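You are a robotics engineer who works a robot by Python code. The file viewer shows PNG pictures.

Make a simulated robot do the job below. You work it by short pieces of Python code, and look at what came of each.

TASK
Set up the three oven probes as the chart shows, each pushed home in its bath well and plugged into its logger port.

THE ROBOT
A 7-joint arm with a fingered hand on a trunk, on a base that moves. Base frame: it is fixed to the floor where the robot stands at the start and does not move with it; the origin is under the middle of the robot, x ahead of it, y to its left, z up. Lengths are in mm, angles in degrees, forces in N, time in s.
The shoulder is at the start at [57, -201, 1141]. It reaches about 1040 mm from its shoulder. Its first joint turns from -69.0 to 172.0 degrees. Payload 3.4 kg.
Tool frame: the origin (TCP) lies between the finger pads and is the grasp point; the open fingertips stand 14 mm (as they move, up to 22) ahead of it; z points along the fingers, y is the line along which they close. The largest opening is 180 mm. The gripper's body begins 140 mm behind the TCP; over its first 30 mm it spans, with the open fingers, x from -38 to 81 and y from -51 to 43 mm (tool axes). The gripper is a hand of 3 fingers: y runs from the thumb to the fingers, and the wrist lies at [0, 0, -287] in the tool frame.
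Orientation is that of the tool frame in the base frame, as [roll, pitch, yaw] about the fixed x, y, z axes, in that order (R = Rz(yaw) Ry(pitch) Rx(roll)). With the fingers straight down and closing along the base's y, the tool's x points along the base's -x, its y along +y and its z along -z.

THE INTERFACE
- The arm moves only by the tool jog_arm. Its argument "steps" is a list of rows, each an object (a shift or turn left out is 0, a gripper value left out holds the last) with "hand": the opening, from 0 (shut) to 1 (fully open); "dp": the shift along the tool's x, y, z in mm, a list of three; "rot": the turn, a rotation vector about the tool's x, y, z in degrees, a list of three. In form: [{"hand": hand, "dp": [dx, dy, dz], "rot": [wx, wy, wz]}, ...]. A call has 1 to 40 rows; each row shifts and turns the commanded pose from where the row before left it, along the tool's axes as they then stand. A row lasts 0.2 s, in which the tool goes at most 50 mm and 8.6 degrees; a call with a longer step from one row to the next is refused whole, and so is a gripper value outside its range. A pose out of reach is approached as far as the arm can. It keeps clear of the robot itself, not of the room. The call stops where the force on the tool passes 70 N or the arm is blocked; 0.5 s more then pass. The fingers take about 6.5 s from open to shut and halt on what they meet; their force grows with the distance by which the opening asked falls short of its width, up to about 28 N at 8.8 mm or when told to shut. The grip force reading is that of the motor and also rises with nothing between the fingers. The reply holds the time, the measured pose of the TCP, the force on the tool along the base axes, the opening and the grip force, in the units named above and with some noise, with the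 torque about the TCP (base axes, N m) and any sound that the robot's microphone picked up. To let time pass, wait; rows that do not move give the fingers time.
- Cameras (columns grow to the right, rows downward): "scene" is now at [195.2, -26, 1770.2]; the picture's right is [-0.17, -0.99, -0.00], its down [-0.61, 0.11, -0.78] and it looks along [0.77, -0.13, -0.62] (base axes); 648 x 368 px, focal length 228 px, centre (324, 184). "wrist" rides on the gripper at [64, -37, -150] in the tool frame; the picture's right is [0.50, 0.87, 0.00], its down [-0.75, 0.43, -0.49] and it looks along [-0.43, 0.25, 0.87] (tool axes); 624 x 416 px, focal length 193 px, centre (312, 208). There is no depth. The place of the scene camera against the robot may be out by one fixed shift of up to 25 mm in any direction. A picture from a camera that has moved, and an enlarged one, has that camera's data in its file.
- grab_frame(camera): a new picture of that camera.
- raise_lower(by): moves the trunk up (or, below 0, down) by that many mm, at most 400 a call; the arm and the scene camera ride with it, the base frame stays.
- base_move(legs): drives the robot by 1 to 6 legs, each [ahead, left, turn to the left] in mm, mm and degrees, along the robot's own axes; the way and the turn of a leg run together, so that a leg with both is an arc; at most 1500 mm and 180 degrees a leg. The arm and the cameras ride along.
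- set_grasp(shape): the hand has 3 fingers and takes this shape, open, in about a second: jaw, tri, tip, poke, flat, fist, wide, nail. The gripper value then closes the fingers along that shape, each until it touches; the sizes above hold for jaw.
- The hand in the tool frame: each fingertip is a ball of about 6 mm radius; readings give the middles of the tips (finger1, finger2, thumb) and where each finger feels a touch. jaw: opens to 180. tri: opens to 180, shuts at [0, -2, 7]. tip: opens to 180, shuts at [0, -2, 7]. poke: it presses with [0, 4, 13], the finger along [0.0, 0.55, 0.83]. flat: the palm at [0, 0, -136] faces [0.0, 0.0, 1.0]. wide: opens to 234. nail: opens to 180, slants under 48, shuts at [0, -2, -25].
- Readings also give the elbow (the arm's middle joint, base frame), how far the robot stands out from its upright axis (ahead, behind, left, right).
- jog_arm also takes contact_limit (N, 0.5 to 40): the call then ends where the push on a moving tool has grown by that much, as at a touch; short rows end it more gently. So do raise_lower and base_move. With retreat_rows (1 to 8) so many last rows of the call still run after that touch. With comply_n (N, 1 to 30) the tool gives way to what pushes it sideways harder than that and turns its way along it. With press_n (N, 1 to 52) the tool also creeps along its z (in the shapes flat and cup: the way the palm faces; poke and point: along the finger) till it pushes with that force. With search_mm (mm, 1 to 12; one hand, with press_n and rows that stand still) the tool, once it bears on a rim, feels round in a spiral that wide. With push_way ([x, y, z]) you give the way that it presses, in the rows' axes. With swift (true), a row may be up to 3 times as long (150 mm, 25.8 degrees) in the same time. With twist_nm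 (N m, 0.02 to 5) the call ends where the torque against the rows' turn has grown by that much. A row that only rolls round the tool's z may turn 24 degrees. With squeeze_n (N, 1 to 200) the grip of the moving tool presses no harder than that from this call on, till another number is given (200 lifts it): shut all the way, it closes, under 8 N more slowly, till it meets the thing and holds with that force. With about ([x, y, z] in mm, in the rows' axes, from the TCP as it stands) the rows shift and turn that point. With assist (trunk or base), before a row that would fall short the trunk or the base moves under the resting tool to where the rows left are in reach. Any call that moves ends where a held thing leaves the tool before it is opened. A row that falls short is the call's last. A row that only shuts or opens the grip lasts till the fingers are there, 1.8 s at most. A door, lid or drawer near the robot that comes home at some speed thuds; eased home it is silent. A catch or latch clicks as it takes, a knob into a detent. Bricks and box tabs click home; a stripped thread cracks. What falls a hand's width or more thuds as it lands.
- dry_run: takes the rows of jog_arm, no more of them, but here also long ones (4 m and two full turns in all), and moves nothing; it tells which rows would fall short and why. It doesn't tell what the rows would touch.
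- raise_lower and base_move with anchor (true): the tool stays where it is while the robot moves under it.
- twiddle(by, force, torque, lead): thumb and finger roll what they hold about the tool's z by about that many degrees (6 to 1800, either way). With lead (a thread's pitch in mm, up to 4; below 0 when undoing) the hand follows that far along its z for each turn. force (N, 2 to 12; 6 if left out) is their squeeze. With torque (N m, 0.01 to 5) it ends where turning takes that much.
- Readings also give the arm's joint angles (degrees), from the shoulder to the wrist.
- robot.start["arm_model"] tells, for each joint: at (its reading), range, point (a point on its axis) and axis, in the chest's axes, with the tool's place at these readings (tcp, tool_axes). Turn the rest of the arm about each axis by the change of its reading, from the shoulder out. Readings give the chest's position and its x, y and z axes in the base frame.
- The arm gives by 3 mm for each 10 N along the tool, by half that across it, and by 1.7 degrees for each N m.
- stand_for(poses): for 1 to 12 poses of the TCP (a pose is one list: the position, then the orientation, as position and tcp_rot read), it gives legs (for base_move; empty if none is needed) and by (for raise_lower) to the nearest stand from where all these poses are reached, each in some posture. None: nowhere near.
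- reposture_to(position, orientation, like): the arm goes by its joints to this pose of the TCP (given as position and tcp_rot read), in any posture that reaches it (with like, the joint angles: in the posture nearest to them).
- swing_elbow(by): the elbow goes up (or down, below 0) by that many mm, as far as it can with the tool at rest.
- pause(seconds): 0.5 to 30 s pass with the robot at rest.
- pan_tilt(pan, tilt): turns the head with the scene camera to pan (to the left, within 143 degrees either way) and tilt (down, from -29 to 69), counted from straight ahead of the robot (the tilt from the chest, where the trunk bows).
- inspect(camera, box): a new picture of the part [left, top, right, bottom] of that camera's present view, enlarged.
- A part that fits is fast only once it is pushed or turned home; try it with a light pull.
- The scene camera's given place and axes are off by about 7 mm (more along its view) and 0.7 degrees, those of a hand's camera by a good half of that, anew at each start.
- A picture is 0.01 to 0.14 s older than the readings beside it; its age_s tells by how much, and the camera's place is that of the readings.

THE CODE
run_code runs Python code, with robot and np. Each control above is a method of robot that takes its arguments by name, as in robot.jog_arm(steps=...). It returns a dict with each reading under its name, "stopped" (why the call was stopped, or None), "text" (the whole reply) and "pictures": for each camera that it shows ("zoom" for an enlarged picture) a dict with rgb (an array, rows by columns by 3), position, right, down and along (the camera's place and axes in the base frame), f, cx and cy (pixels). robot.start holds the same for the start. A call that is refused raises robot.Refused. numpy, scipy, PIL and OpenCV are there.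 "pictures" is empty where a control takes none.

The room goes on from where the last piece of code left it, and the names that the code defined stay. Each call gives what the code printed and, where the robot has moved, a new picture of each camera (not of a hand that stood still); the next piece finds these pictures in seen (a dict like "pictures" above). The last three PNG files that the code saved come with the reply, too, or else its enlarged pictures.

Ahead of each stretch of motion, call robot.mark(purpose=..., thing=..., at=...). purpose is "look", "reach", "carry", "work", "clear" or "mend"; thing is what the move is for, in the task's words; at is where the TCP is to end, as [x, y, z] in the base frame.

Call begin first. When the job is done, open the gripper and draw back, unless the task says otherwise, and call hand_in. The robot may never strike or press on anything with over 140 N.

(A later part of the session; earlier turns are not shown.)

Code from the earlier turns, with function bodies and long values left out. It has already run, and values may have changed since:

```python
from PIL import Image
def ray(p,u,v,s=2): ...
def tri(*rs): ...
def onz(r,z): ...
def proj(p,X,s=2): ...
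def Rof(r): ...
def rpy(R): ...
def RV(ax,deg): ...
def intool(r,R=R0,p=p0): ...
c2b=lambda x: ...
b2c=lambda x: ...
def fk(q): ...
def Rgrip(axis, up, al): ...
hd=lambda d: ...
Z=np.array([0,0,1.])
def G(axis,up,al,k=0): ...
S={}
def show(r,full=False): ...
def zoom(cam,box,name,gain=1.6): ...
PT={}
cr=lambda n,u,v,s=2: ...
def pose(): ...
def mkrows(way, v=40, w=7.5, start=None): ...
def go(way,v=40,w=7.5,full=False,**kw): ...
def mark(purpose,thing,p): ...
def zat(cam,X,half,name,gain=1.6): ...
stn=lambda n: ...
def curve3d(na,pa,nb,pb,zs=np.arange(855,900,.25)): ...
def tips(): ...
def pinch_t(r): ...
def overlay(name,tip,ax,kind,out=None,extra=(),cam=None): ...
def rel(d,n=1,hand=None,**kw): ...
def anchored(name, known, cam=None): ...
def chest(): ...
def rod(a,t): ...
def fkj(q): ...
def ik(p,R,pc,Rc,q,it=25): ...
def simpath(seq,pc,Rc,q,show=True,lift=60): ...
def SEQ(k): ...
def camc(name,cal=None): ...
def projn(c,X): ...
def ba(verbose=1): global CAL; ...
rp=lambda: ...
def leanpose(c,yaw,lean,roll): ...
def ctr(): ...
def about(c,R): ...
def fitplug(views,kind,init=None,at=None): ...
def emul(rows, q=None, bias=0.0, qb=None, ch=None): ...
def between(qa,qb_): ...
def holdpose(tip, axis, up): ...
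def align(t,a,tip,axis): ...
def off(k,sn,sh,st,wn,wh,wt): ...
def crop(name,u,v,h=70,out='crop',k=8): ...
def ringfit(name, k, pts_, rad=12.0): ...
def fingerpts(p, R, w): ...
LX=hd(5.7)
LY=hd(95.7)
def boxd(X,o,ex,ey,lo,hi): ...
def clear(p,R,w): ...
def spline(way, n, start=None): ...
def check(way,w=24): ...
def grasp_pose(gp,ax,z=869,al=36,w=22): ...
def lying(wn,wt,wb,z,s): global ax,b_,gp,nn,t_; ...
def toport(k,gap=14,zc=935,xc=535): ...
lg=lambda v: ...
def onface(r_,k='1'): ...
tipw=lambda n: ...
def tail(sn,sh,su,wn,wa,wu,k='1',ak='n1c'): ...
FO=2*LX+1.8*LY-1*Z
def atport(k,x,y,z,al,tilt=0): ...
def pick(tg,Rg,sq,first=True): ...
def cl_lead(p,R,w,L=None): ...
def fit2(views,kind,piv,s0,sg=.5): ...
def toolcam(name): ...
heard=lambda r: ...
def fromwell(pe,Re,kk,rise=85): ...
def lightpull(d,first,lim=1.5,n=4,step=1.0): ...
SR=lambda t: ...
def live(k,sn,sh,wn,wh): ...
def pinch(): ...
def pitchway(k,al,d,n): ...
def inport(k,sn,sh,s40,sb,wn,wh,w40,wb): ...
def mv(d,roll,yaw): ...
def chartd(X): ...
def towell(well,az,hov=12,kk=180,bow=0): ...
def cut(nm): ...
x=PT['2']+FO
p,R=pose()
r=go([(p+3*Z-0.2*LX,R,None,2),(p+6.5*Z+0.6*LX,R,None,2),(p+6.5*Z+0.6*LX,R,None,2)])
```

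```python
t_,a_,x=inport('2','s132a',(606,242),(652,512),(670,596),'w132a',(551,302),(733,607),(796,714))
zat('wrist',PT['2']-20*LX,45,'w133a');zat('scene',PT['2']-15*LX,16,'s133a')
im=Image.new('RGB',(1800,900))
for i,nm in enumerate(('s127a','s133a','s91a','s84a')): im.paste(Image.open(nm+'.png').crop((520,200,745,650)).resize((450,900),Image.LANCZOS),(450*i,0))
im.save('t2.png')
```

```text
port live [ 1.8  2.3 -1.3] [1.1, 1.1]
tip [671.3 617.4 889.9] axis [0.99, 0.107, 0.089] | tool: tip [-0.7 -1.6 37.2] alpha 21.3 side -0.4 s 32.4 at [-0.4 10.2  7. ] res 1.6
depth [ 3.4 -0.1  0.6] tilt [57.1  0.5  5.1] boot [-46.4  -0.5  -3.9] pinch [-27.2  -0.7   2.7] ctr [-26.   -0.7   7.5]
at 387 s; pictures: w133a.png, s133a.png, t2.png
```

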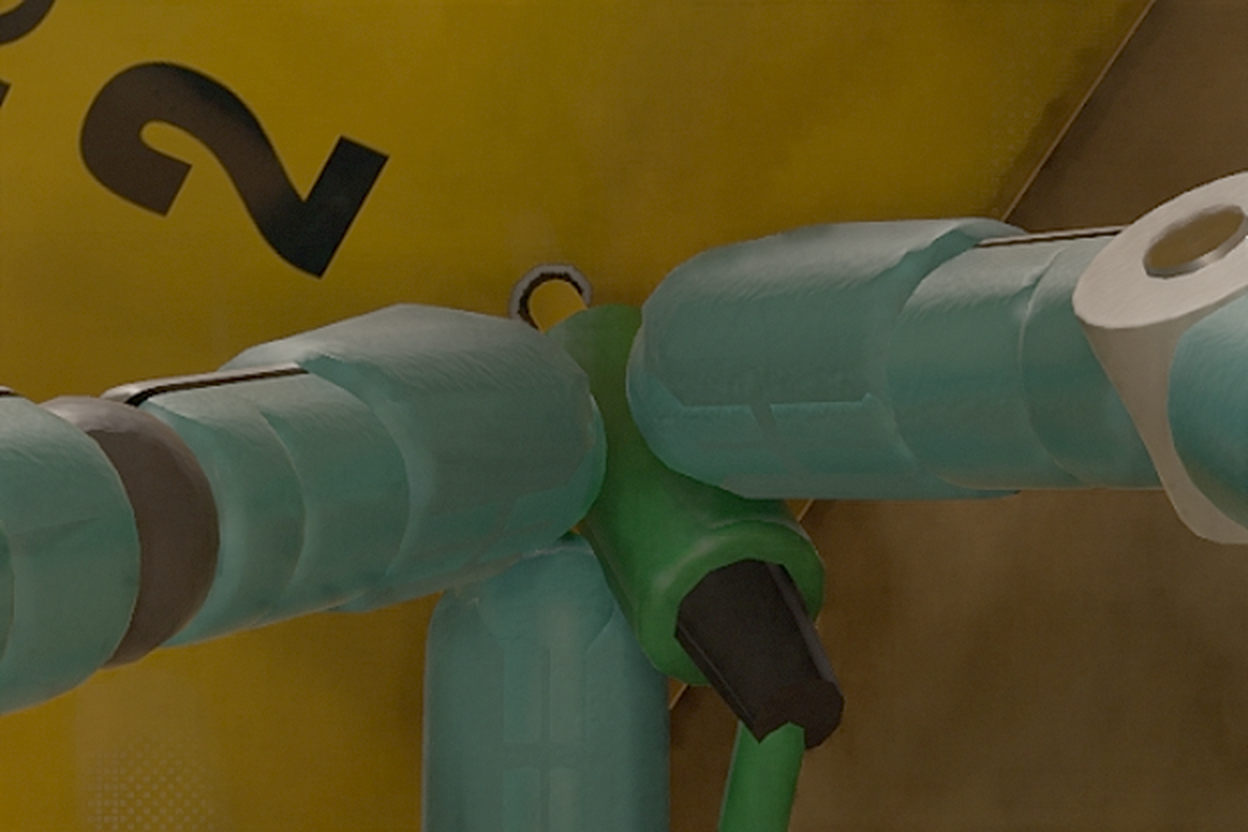

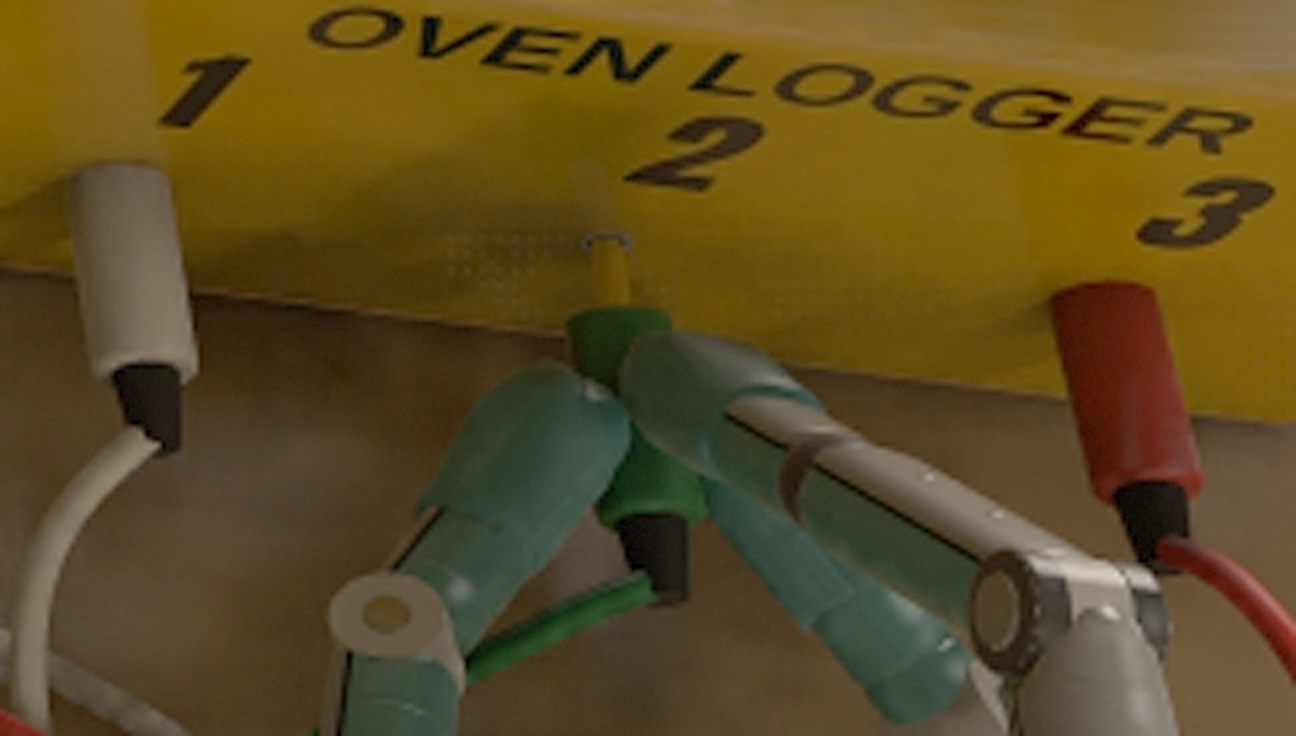

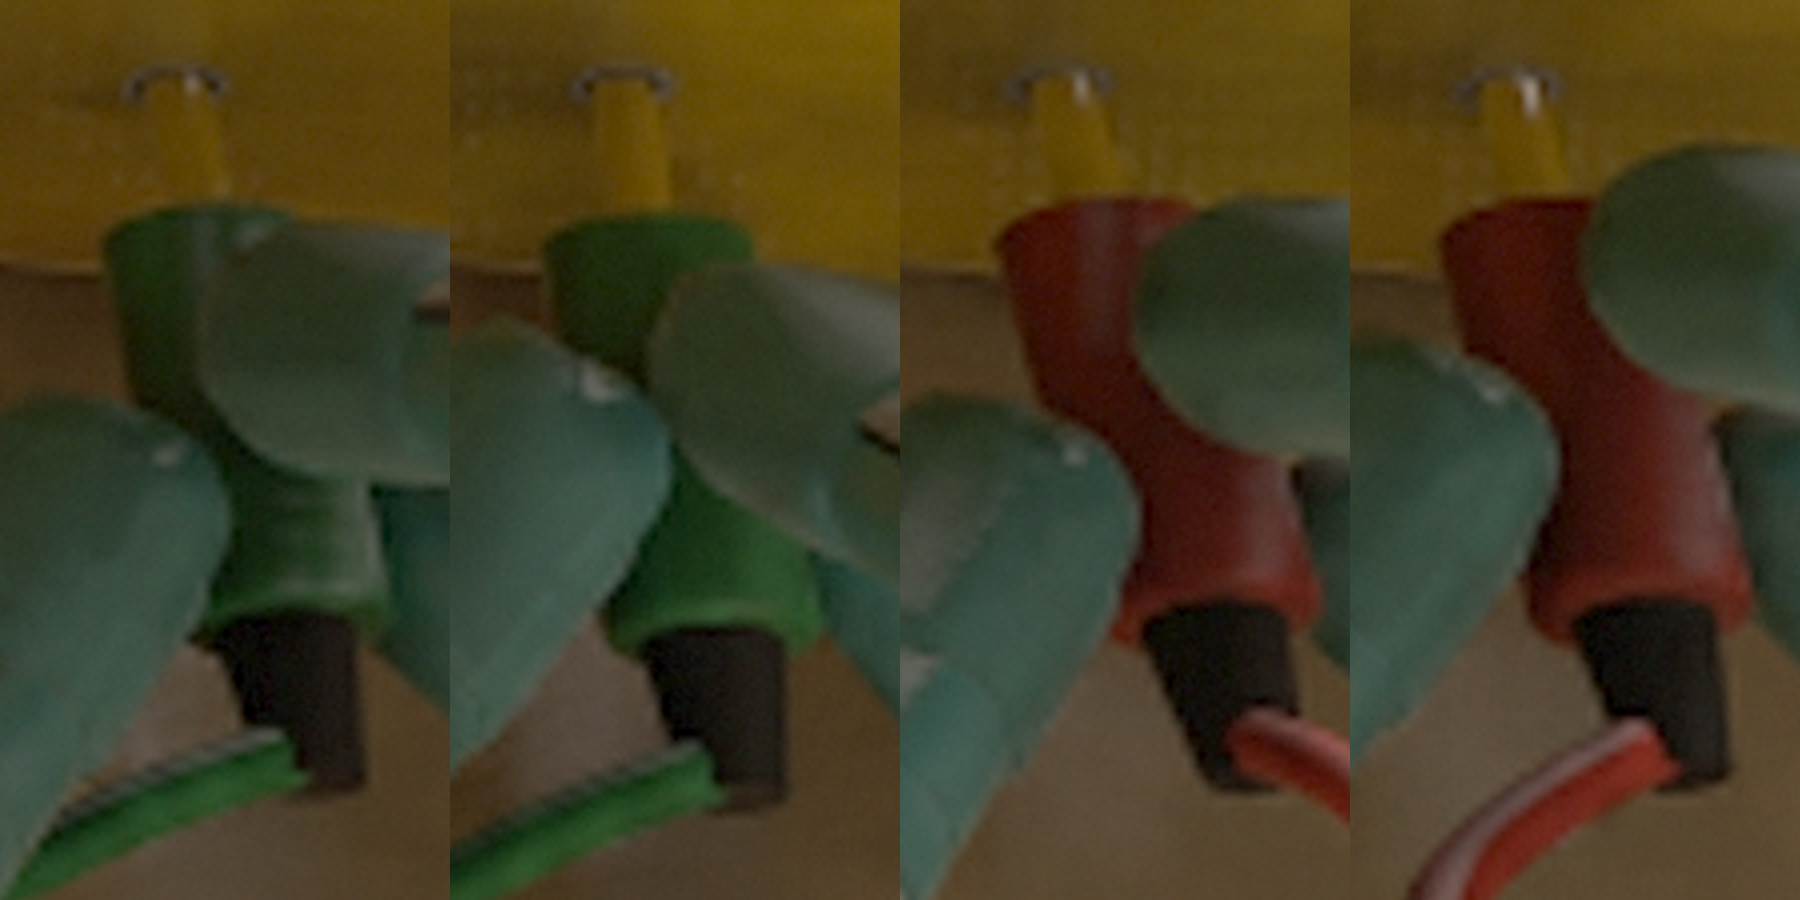

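```python
x=PT['2']+FO;p,R=pose()
r=go([(p-1*Z+0.9*LX,R,None,1),(p-3.6*Z+1.5*LX+0.5*LY,R,None,2),(p-3.6*Z+1.5*LX+0.5*LY,R,None,1)])
print(S['fingertips'],S['touch'],heard(r),lg(pinch()-x),lg(b2c(r.get('mean force',r['contact_force']))))
zat('wrist',PT['2']-20*LX,45,'w134a');zat('scene',PT['2']-15*LX,16,'s134a')
```

```text
t 388.0 stop None | pos(c) [636.2 613.8 894.6] F(c) [-2.2 -0.4  0.4] w 3.5 gf 1.6 q [ -38.   26.   61.  120. -116.   32.  -11.]
[[11.1, 5.2, 7.0], [-10.9, 3.3, 8.5], [0.0, -4.0, 7.9]] [[5.8, 6.8, 8.3], [-5.0, 5.5, 7.6], None] [] [-26.5   0.4  -1.8] [-2.2 -0.2  0.4]
at 388 s; pictures: scene, wrist, w134a.png, s134a.png
```

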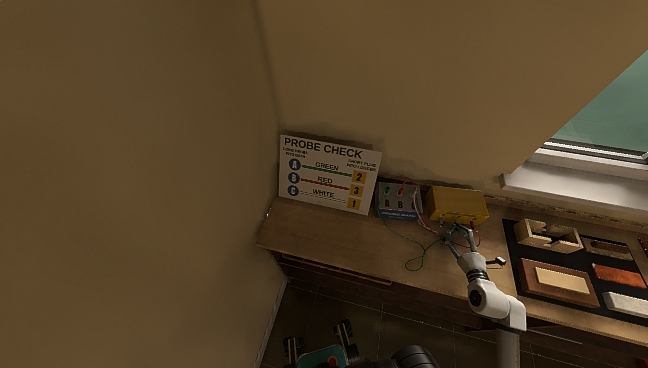

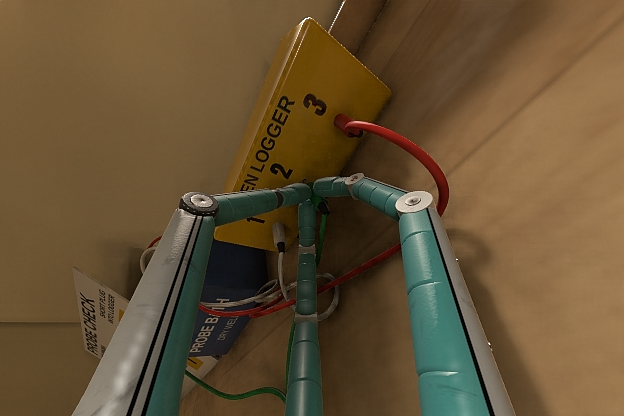

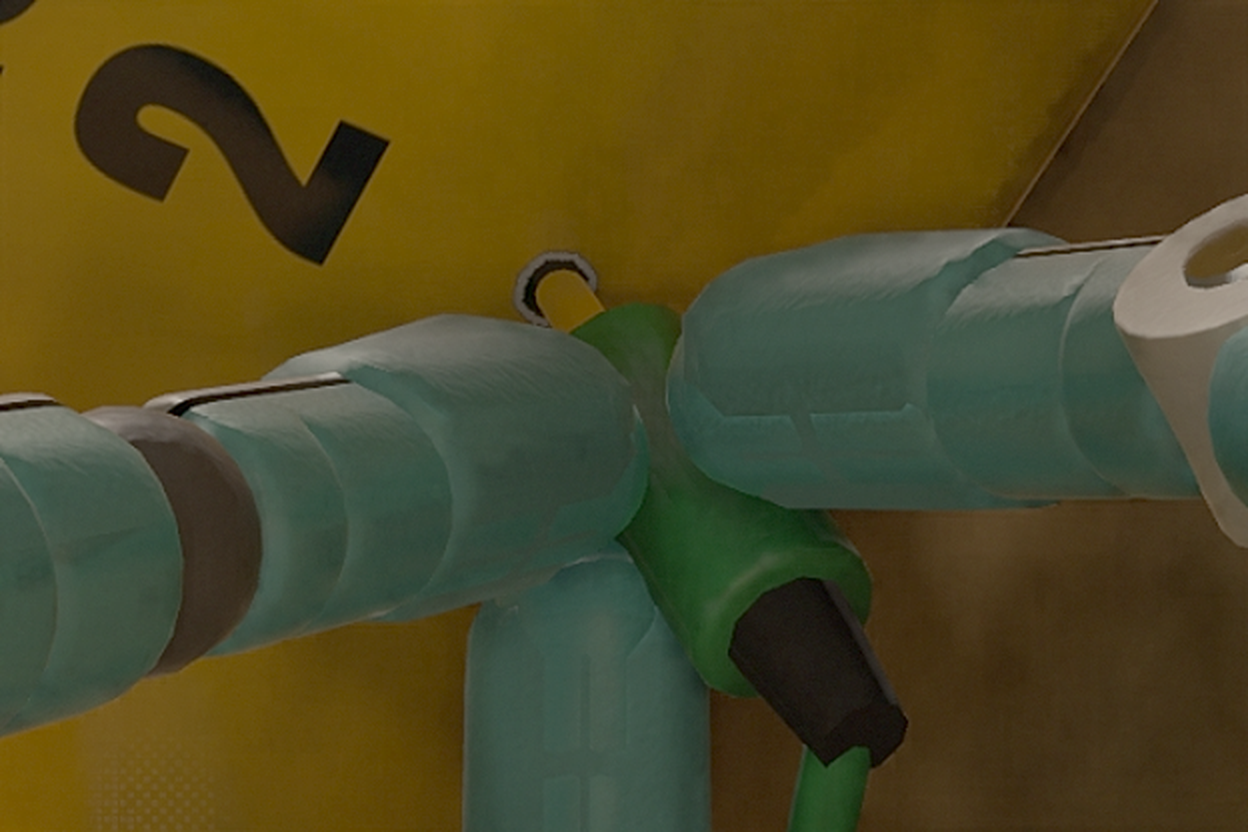

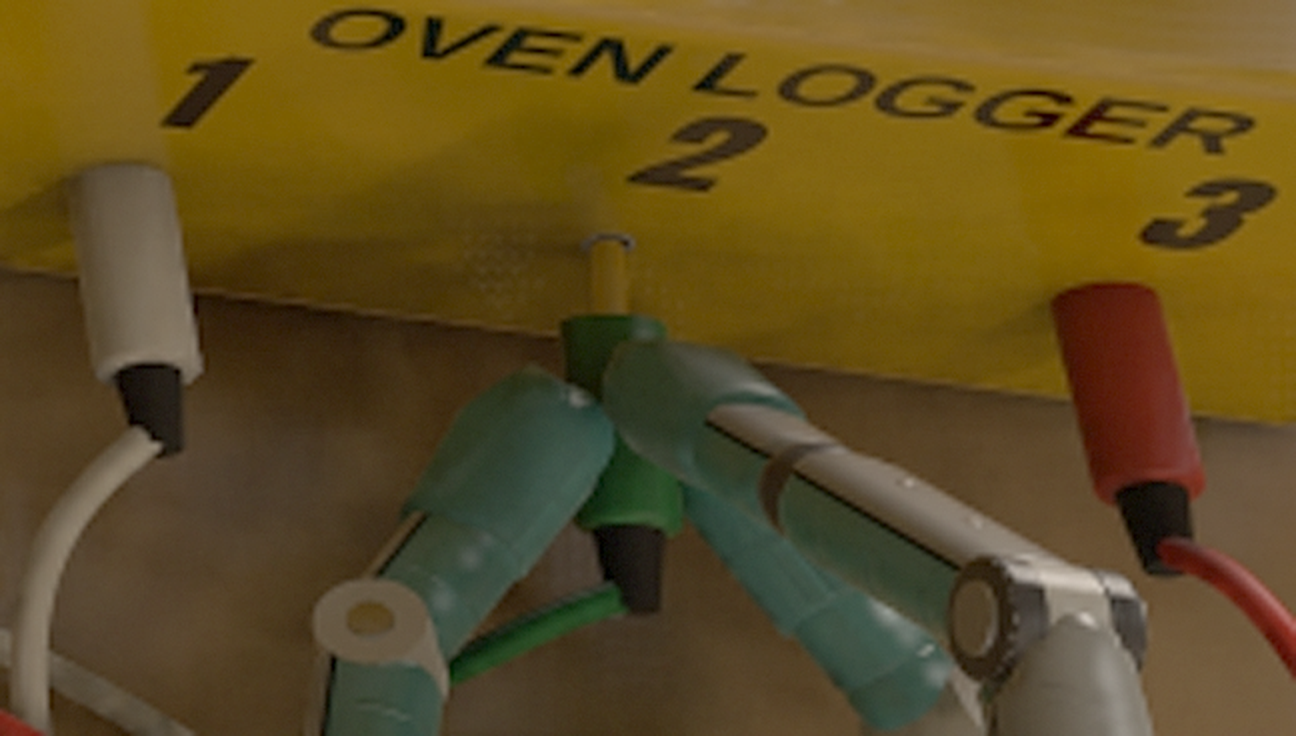

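```python
t_,a_,x=inport('2','s134a',(608,243),(630,521),(642,606),'w134a',(556,291),(783,620),(862,736))
print('white, hanging free');inport('1','s48a',(622,296),(664,573),(672,649),'w48a',(591,322),(716,534),(758,607))
print('red, hanging free');inport('3','s93a',(598,243),(628,528),(640,606),'w93a',(565,290),(770,612),(836,730));
```

```text
port live [ 2.2  2.  -1.4] [0.8, 0.8]
tip [671.6 617.  890.2] axis [0.974, 0.084, 0.21] | tool: tip [ 0.4 -5.7 35.4] alpha 28.3 side 0.8 s 32.2 at [-0.1  9.6  7. ] res 1.7
depth [ 3.4 -0.1  1.1] tilt [56.  -0.8 12. ] boot [-45.5   0.5  -9.4] pinch [-26.7   0.2  -1.3] ctr [-25.5   0.3   3.5]
white, hanging free
port live [ 2.2  1.7 -1. ] [0.3, 0.3]
tip [665.9 676.4 890.3] axis [0.98, 0.139, 0.142] | tool: tip [-59.4  -6.1  35.5] alpha 24.4 side -2.3 s 31.3 at [-58.1   6.9   7. ] res 1.0
depth [3.5 0.1 0.7] tilt [56.7  2.3  8.1] boot [-45.9  -2.   -6.4] pinch [-26.7 -59.3  -1.8] ctr [-25.5 -59.3   3. ]
red, hanging free
port live [ 2.1  2.1 -0.9] [0.3, 0.3]
tip [677.6 557.5 890.7] axis [0.974, 0.088, 0.208] | tool: tip [60.1 -6.  35.3] alpha 28.2 side 0.6 s 32.2 at [59.8  9.2  7. ] res 1.4
depth [ 3.6 -0.1  0.9] tilt [56.  -0.5 11.9] boot [-45.3   0.3  -9.5] pinch [-26.5  60.   -2. ] ctr [-25.3  60.    2.9]
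at 388 s; pictures: none, as the robot has not moved
```

```python
x=PT['2']+FO;p,R=pose()
Rq=G(LX,Z,23,0);pq=x-29.2*LX+1.0*LY-10.0*Z-Rq@[0,5,7.2]
mark('mend','green plug (firm hold to push it home)',pq)
rows=[{'hand':19/180}]+mkrows([(pq,Rq,19,3)])+[{},{'hand':0.0}]
r=show(robot.jog_arm(steps=rows,squeeze_n=2),False)
print(S['fingertips'],S['touch'],heard(r),lg(pinch()-x))
zat('wrist',PT['2']-20*LX,45,'w135a');zat('scene',PT['2']-15*LX,16,'s135a')
```

```text
t 390.8 stop None | pos(c) [635.  613.1 888.3] F(c) [0.9 0.3 0.9] w 8.2 gf 1.8 q [ -38.   30.   64.  121. -119.   41.   -5.]
[[9.5, 6.1, 6.7], [-9.8, 5.5, 7.7], [-0.5, -9.3, 7.1]] [[6.1, 4.7, 7.2], [-6.7, 5.8, 7.1], [-0.6, -6.0, 9.9]] [] [-28.6  -0.2  -8.7]
at 391 s; pictures: scene, wrist, w135a.png, s135a.png
```

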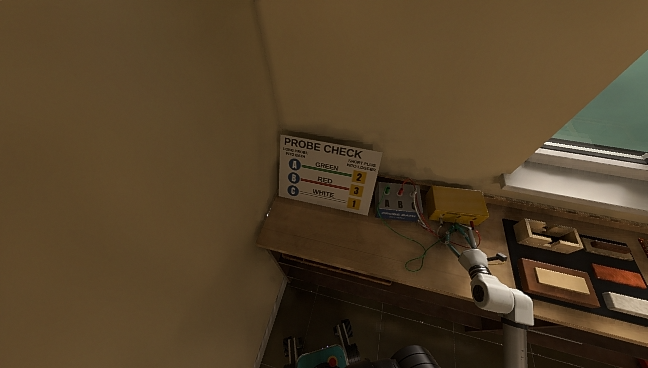

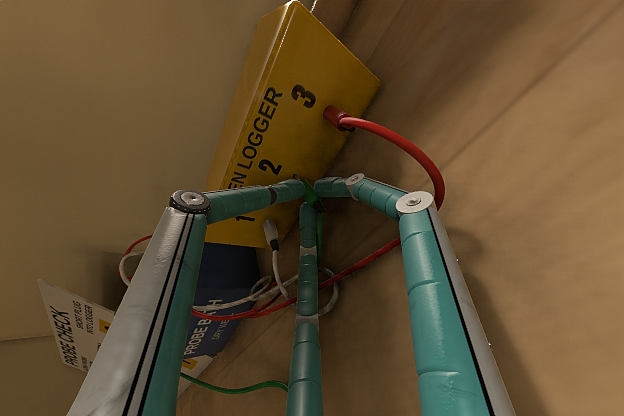

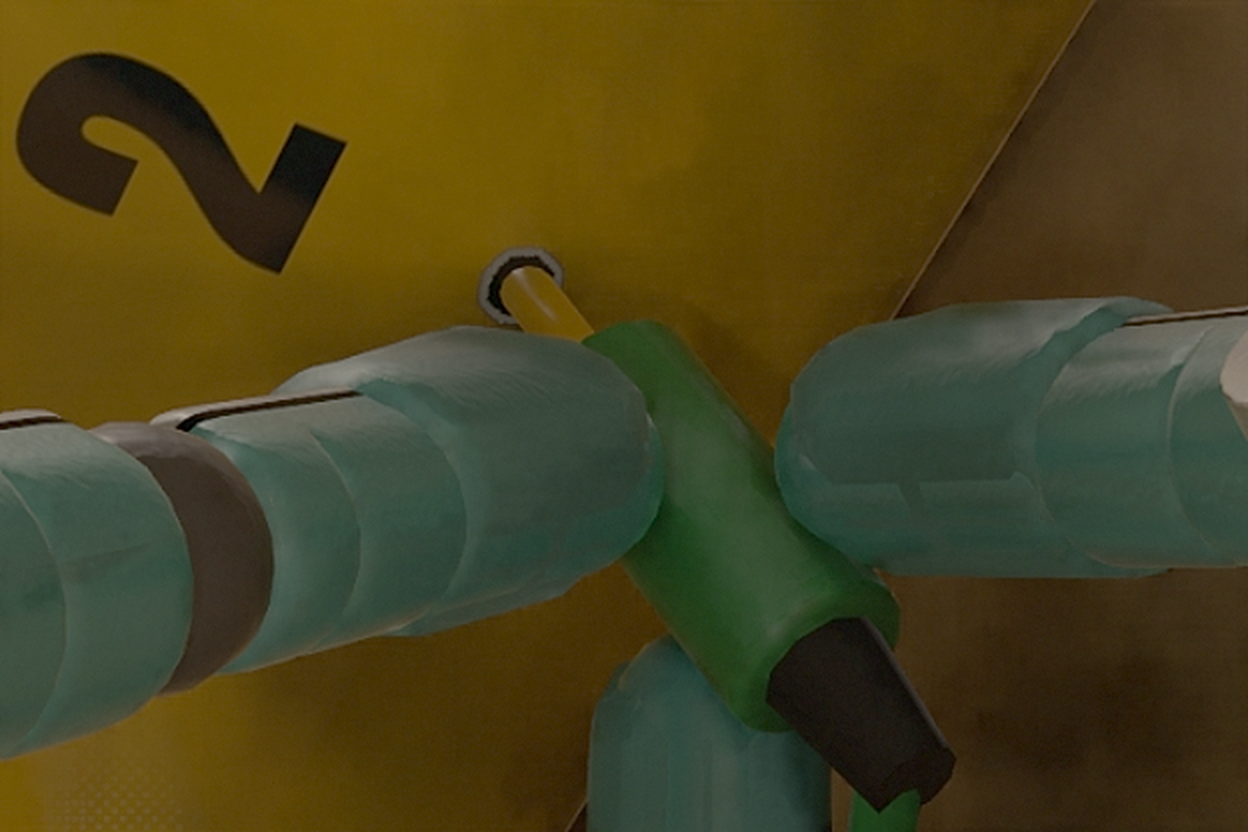

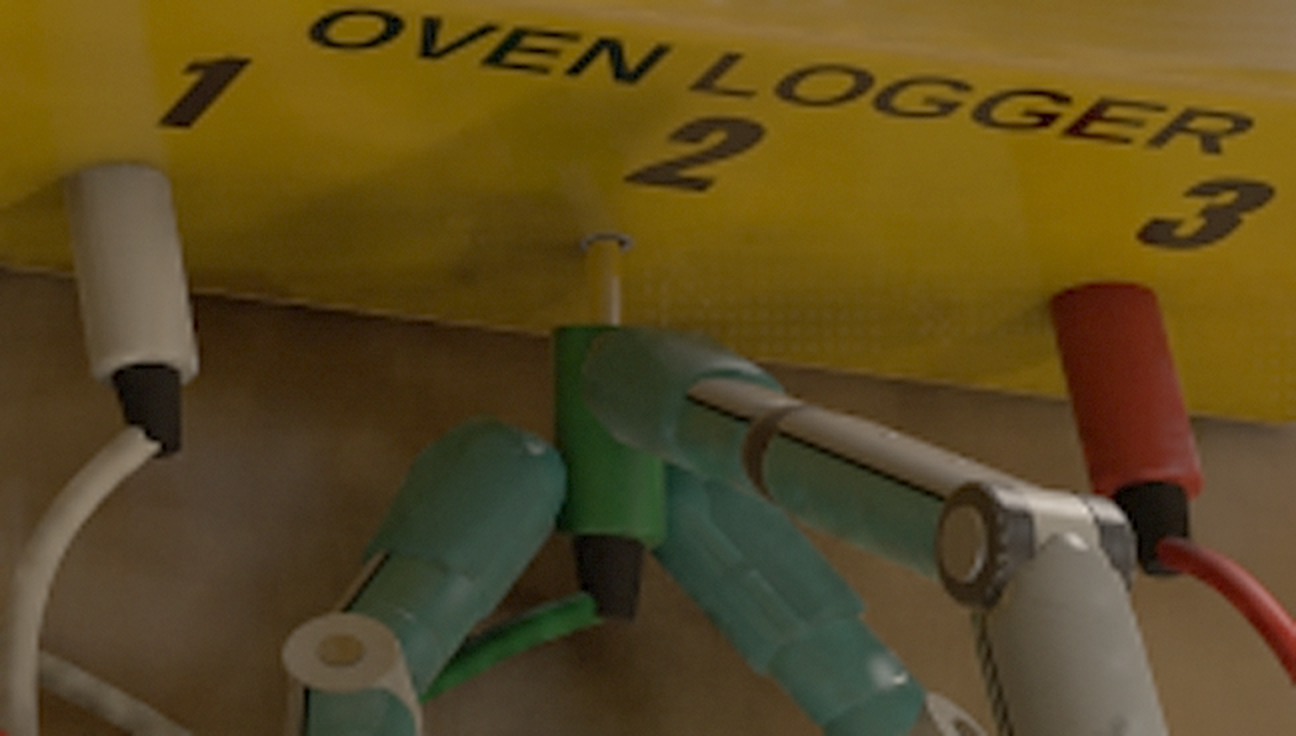

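```python
t_,a_,x=inport('2','s135a',(606,243),(610,534),(616,616),'w135a',(521,286),(820,652),(914,779))
Image.open('w94a.png').save('t.png');Image.open('s94a.png').save('t2.png');Image.open('w49a.png').save('t3.png')
```

```text
port live [ 1.6  2.3 -0.6] [0.8, 0.8]
tip [670.1 616.9 891.7] axis [0.956, 0.05, 0.29] | tool: tip [ -0.3 -16.9  31.2] alpha 39.8 side 2.5 s 31.5 at [-1.7  3.3  7. ] res 2.0
depth [ 2.5 -0.4  1.7] tilt [54.8 -2.6 16.6] boot [-45.3   1.8 -12.8] pinch [-28.2  -0.7  -9.1] ctr [-26.4  -0.7  -4.4]
at 391 s; pictures: t.png, t2.png, t3.png
```

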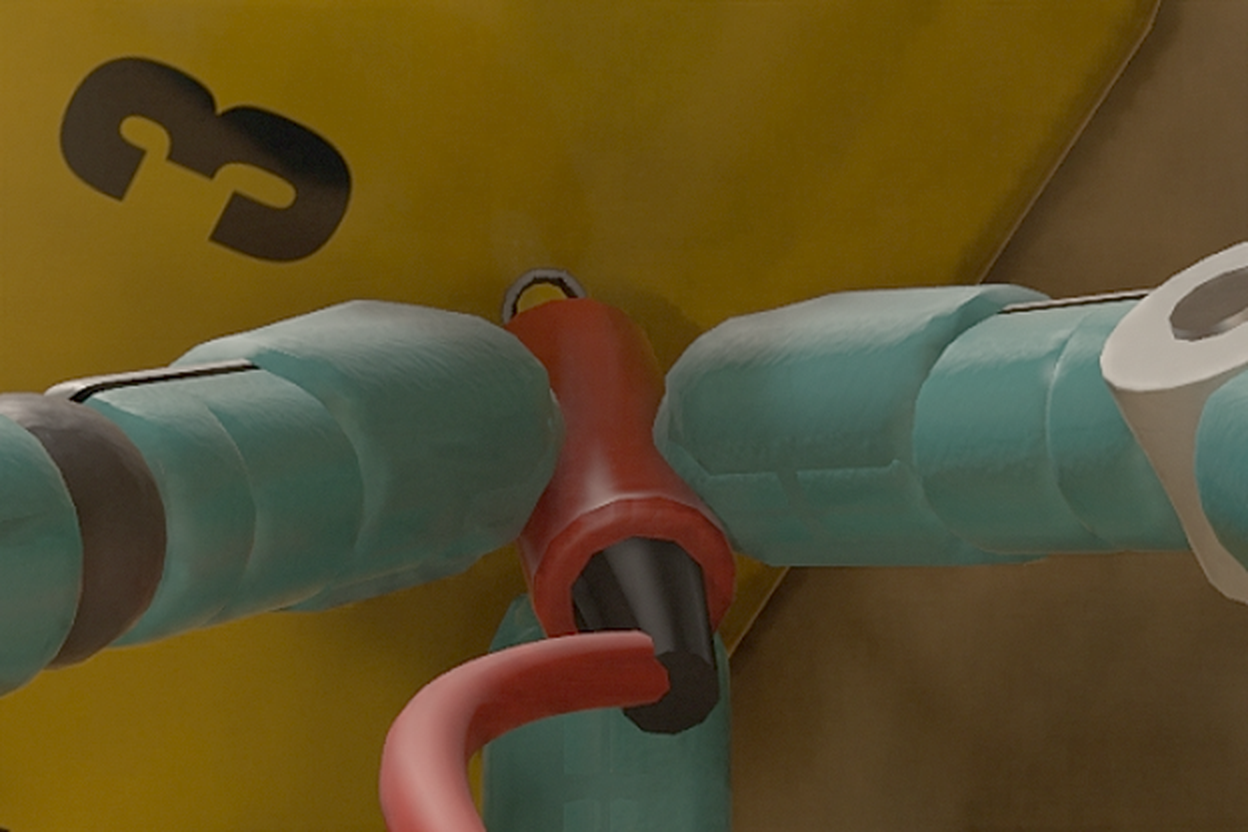

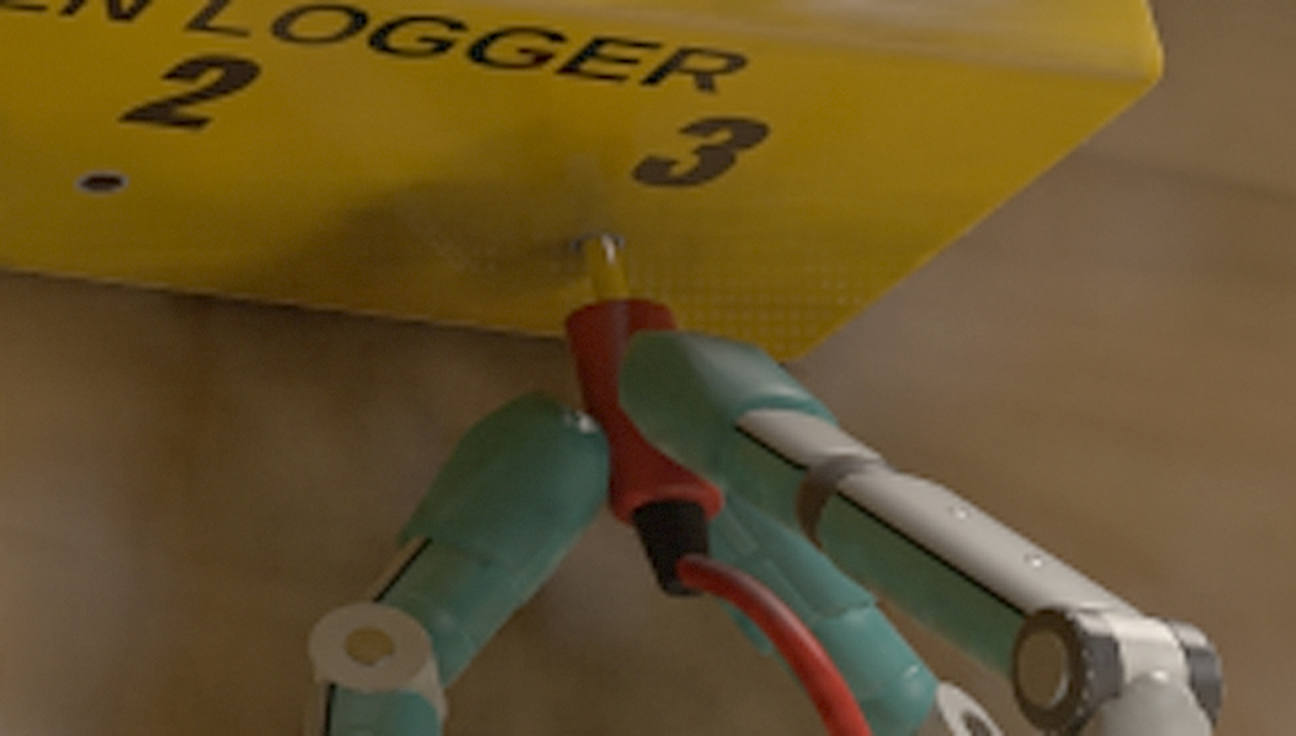

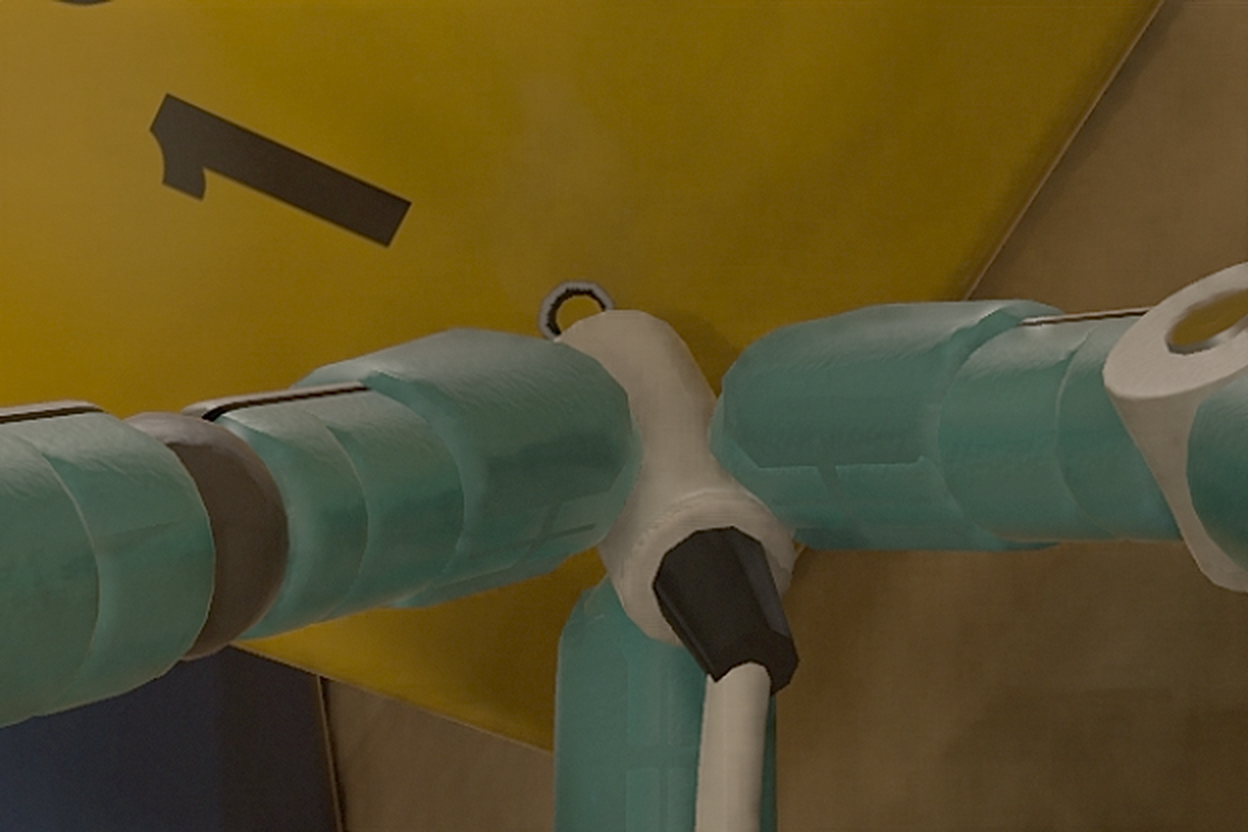

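```python
x=PT['2']+FO;mark('work','green plug into port 2',pose()[0]+12*LX+8*Z)
way=pitchway('2',14,(0.9,0.0,8.2),5);way+=[way[-1]]
check(way,10)
r=go(way)
print(S['fingertips'],S['touch'],heard(r),lg(pinch()-x),lg(b2c(r.get('mean force',r['contact_force']))))
zat('wrist',PT['2']-20*LX,45,'w136a');zat('scene',PT['2']-15*LX,16,'s136a')
```

```text
6 rows {'chart': 312.1, 'bath': 115.6, 'logger': 12.7, 'top': 14.8} (array([ -38.,   25.,   60.,  119., -114.,   28.,  -14.]), 113, array([  7., 556., 891.]), np.float64(0.0)) every row is in reach
t 392.3 stop None | pos(c) [634.9 613.4 894.6] F(c) [-1.  -0.   0.4] w 6.8 gf 2.1 q [ -38.   25.   60.  119. -114.   28.  -15.]
[[11.3, 5.7, 6.5], [-9.8, 5.5, 7.7], [0.5, -8.0, 6.9]] [[5.6, 3.5, 7.7], [-6.3, 5.8, 7.3], [0.1, -3.3, 8.2]] [] [-27.6   0.2  -1.6] [-1.   0.1  0.4]
at 392 s; pictures: scene, wrist, w136a.png, s136a.png
```

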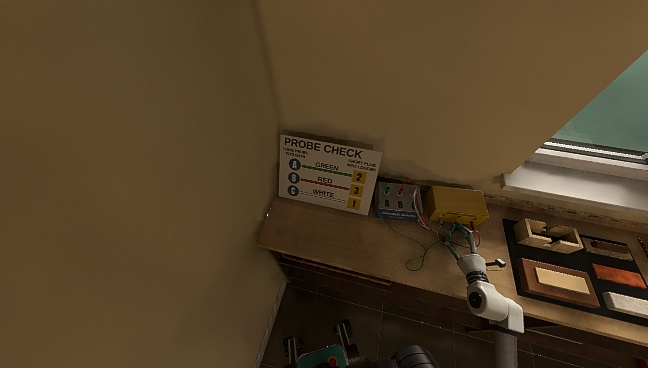

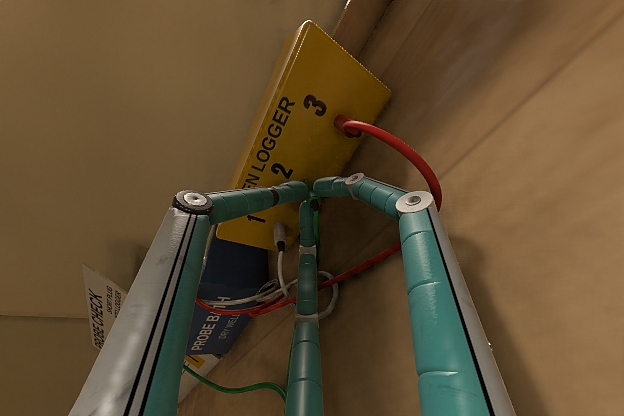

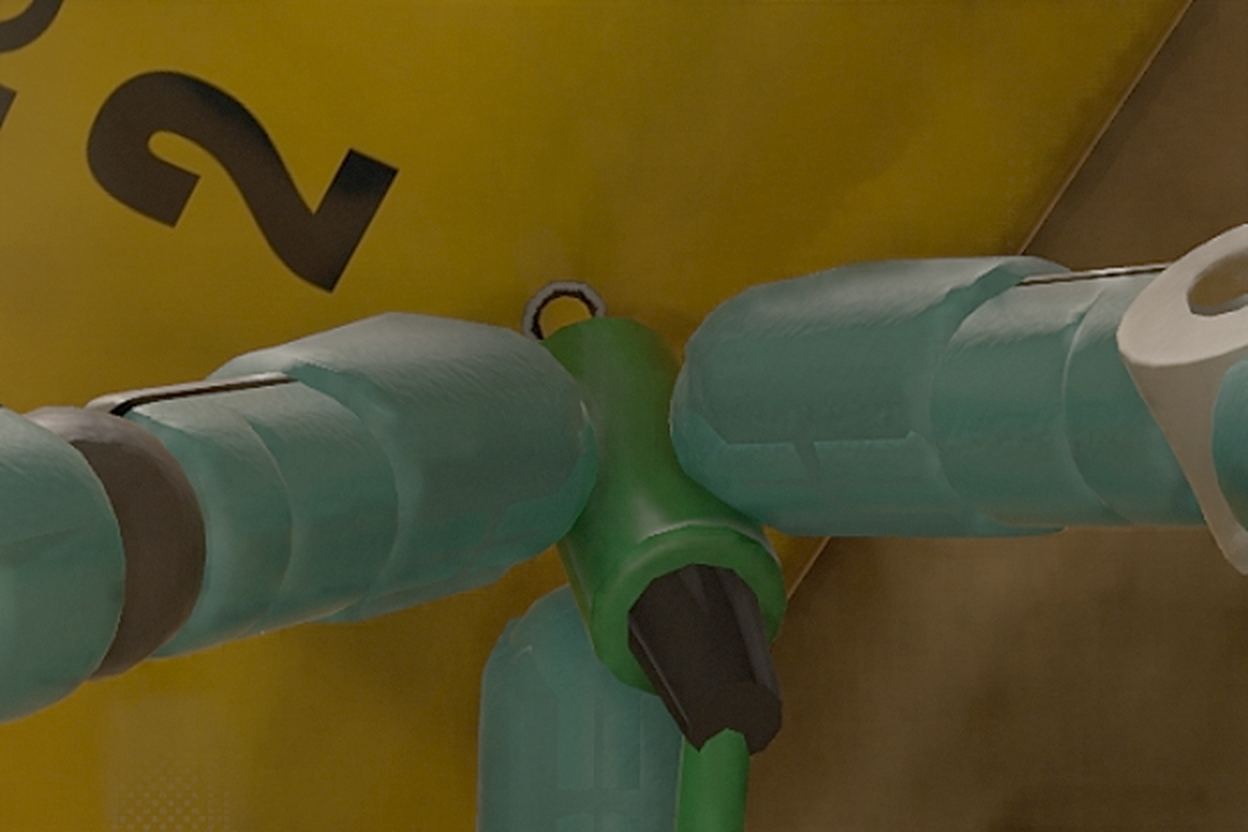

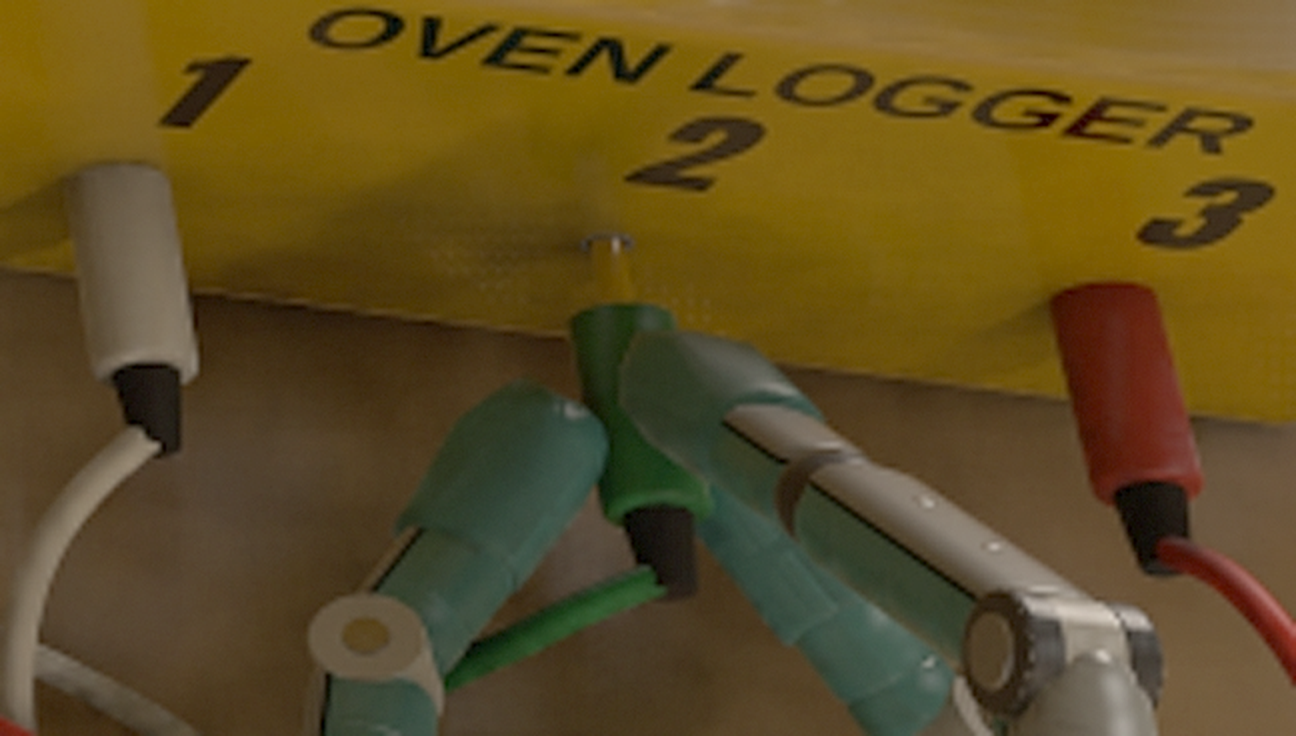

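```python
x=PT['2']+FO;mark('work','green plug into logger port 2',pose()[0]+11*LX)
r=rel(0.6*LX,2,hand=0,squeeze_n=10);print(S['fingertips'],S['touch'])
if S['grip_width']>4.5:
    r=rel(15*LX-0.8*Z,7,still=1,contact_limit=15)
    print(S['fingertips'],S['touch'],heard(r),lg(pinch()-x),lg(b2c(r['contact_force'])))
zat('wrist',PT['2']-20*LX,45,'w137a');zat('scene',PT['2']-15*LX,16,'s137a')
```

```text
t 392.9 stop None | pos(c) [635.9 613.7 895.5] F(c) [-0.6 -0.6 -1.2] w 6.8 gf 10.0 q [ -38.   25.   60.  119. -114.   28.  -15.]
[[10.1, 4.8, 6.6], [-8.4, 4.2, 7.3], [-0.3, -5.7, 6.6]] [[5.9, 5.5, 7.2], [-6.1, 4.9, 6.9], [-0.5, -1.5, 7.3]]
t 395.4 stop None | pos(c) [648.2 614.4 895.9] F(c) [-3.3 -0.1  4.7] w 0.3 gf 3.8 q [ -36.   26.   59.  118. -115.   29.  -14.]
[[9.1, -0.6, 7.4], [-9.1, 0.1, 7.4], [0.8, -6.8, 6.5]] [[4.8, 1.5, 7.4], [-5.5, 1.9, 8.9], None] [] [-14.2  -0.2  -0.2] [-3.3  0.3  4.7]
at 395 s; pictures: scene, wrist, w137a.png, s137a.png
```

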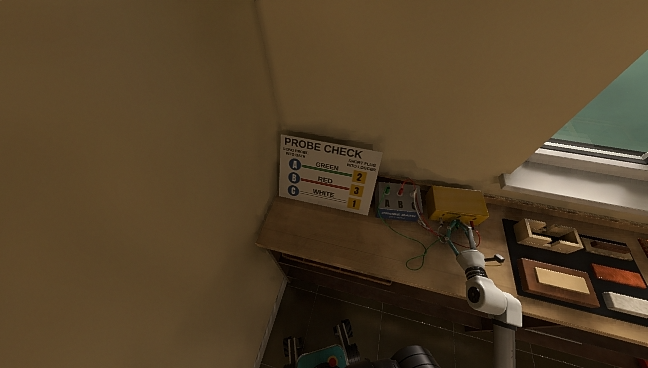

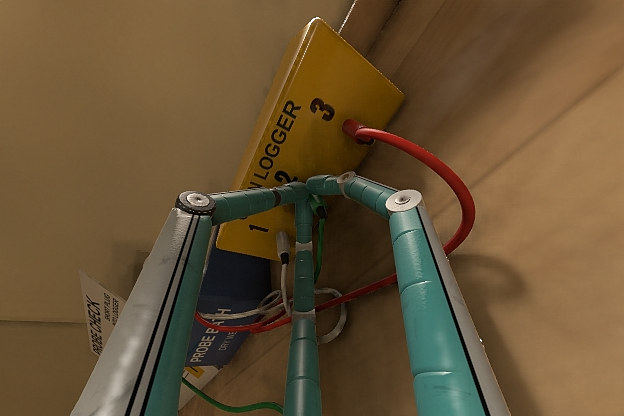

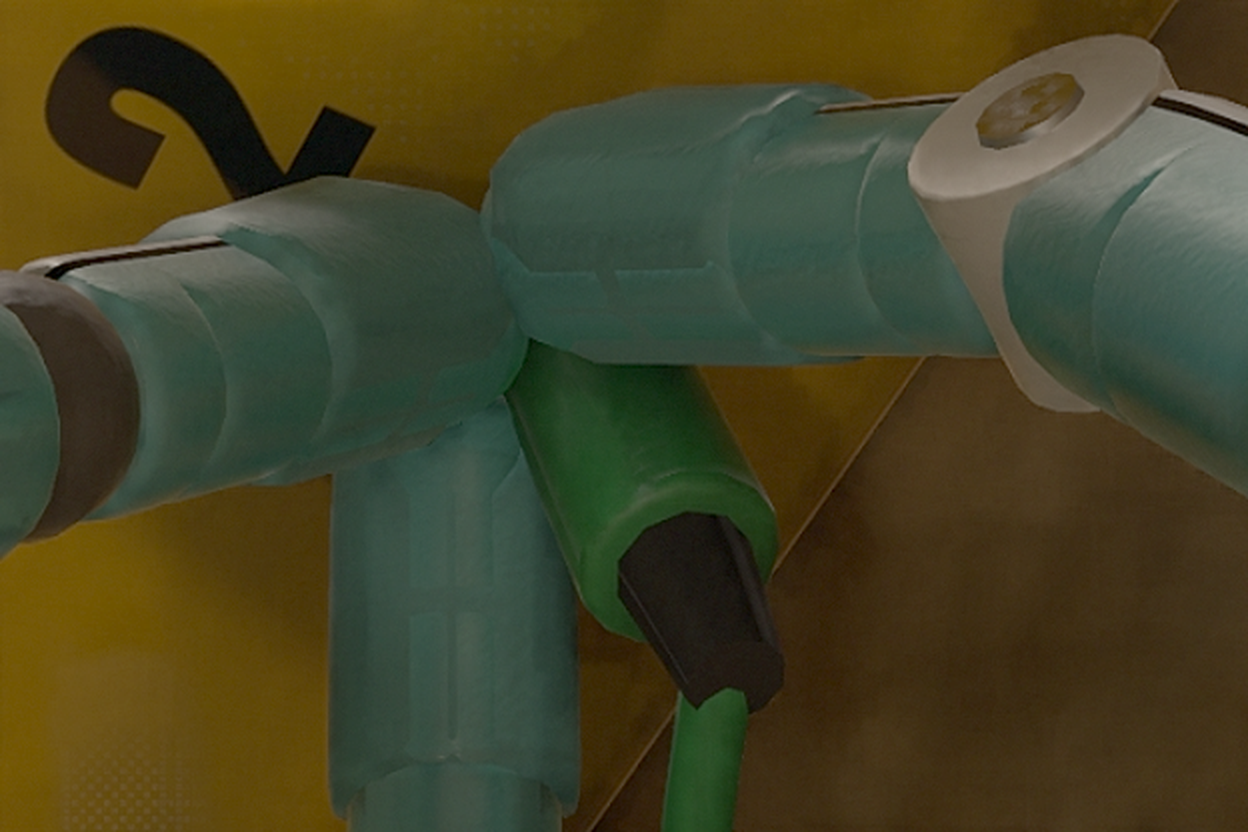

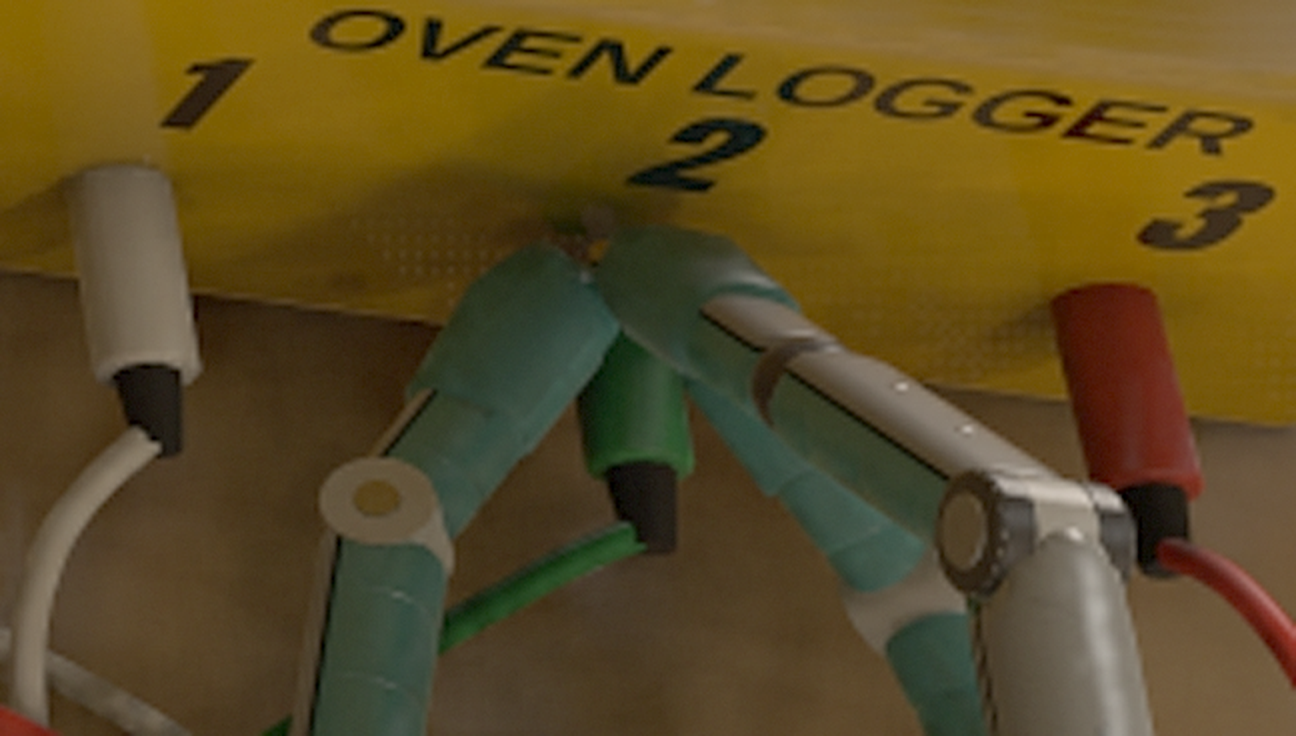

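```python
x=PT['2']+FO;p,R=pose()
PT['L']=x;cs=anchored('s137a',{'L':(607,244)});cw=camc('w137a')
b=tri(ray(cs,657,546),ray(cw,735,678));b2=tri(ray(cs,640,460),ray(cw,680,560));print(lg(b[0]-x),b[1],lg(b2[0]-x))
Rq=G(LX,Z,14,0);pq=x-22.5*LX+0.0*LY-6.0*Z-Rq@[0,5,7.2]
if lg(b[0]-x)[0]>-42:
    mark('mend','green plug (firm hold to push it home)',pq)
    rows=[{'hand':20/180,'dp':(R.T@(-1*LX)).tolist()},{'hand':20/180}]+mkrows([(pq,Rq,20,3)])+[{}]
    r=show(robot.jog_arm(steps=rows),False)
    print(S['fingertips'],S['touch'],heard(r),lg(pinch()-x),lg(ctr()-x))
    zat('wrist',PT['2']-20*LX,45,'w138a');zat('scene',PT['2']-15*LX,16,'s138a')
```

```text
[-41.2   0.8  -2.1] [0.9, 0.9] [-29.8   1.   -2. ]
t 397.5 stop None | pos(c) [641.6 613.8 888. ] F(c) [2.4 0.2 1.7] w 20.9 gf 0.1 q [ -37.   25.   59.  118. -115.   28.  -15.]
[[14.9, 7.0, 6.8], [-14.1, 8.6, 7.2], [0.4, -17.4, 6.7]] [[4.8, 1.5, 7.4], [-5.5, 1.9, 8.9], None] [] [-20.9  -0.2  -8.2] [-19.9  -0.1  -3.3]
at 397 s; pictures: scene, wrist, w138a.png, s138a.png
```

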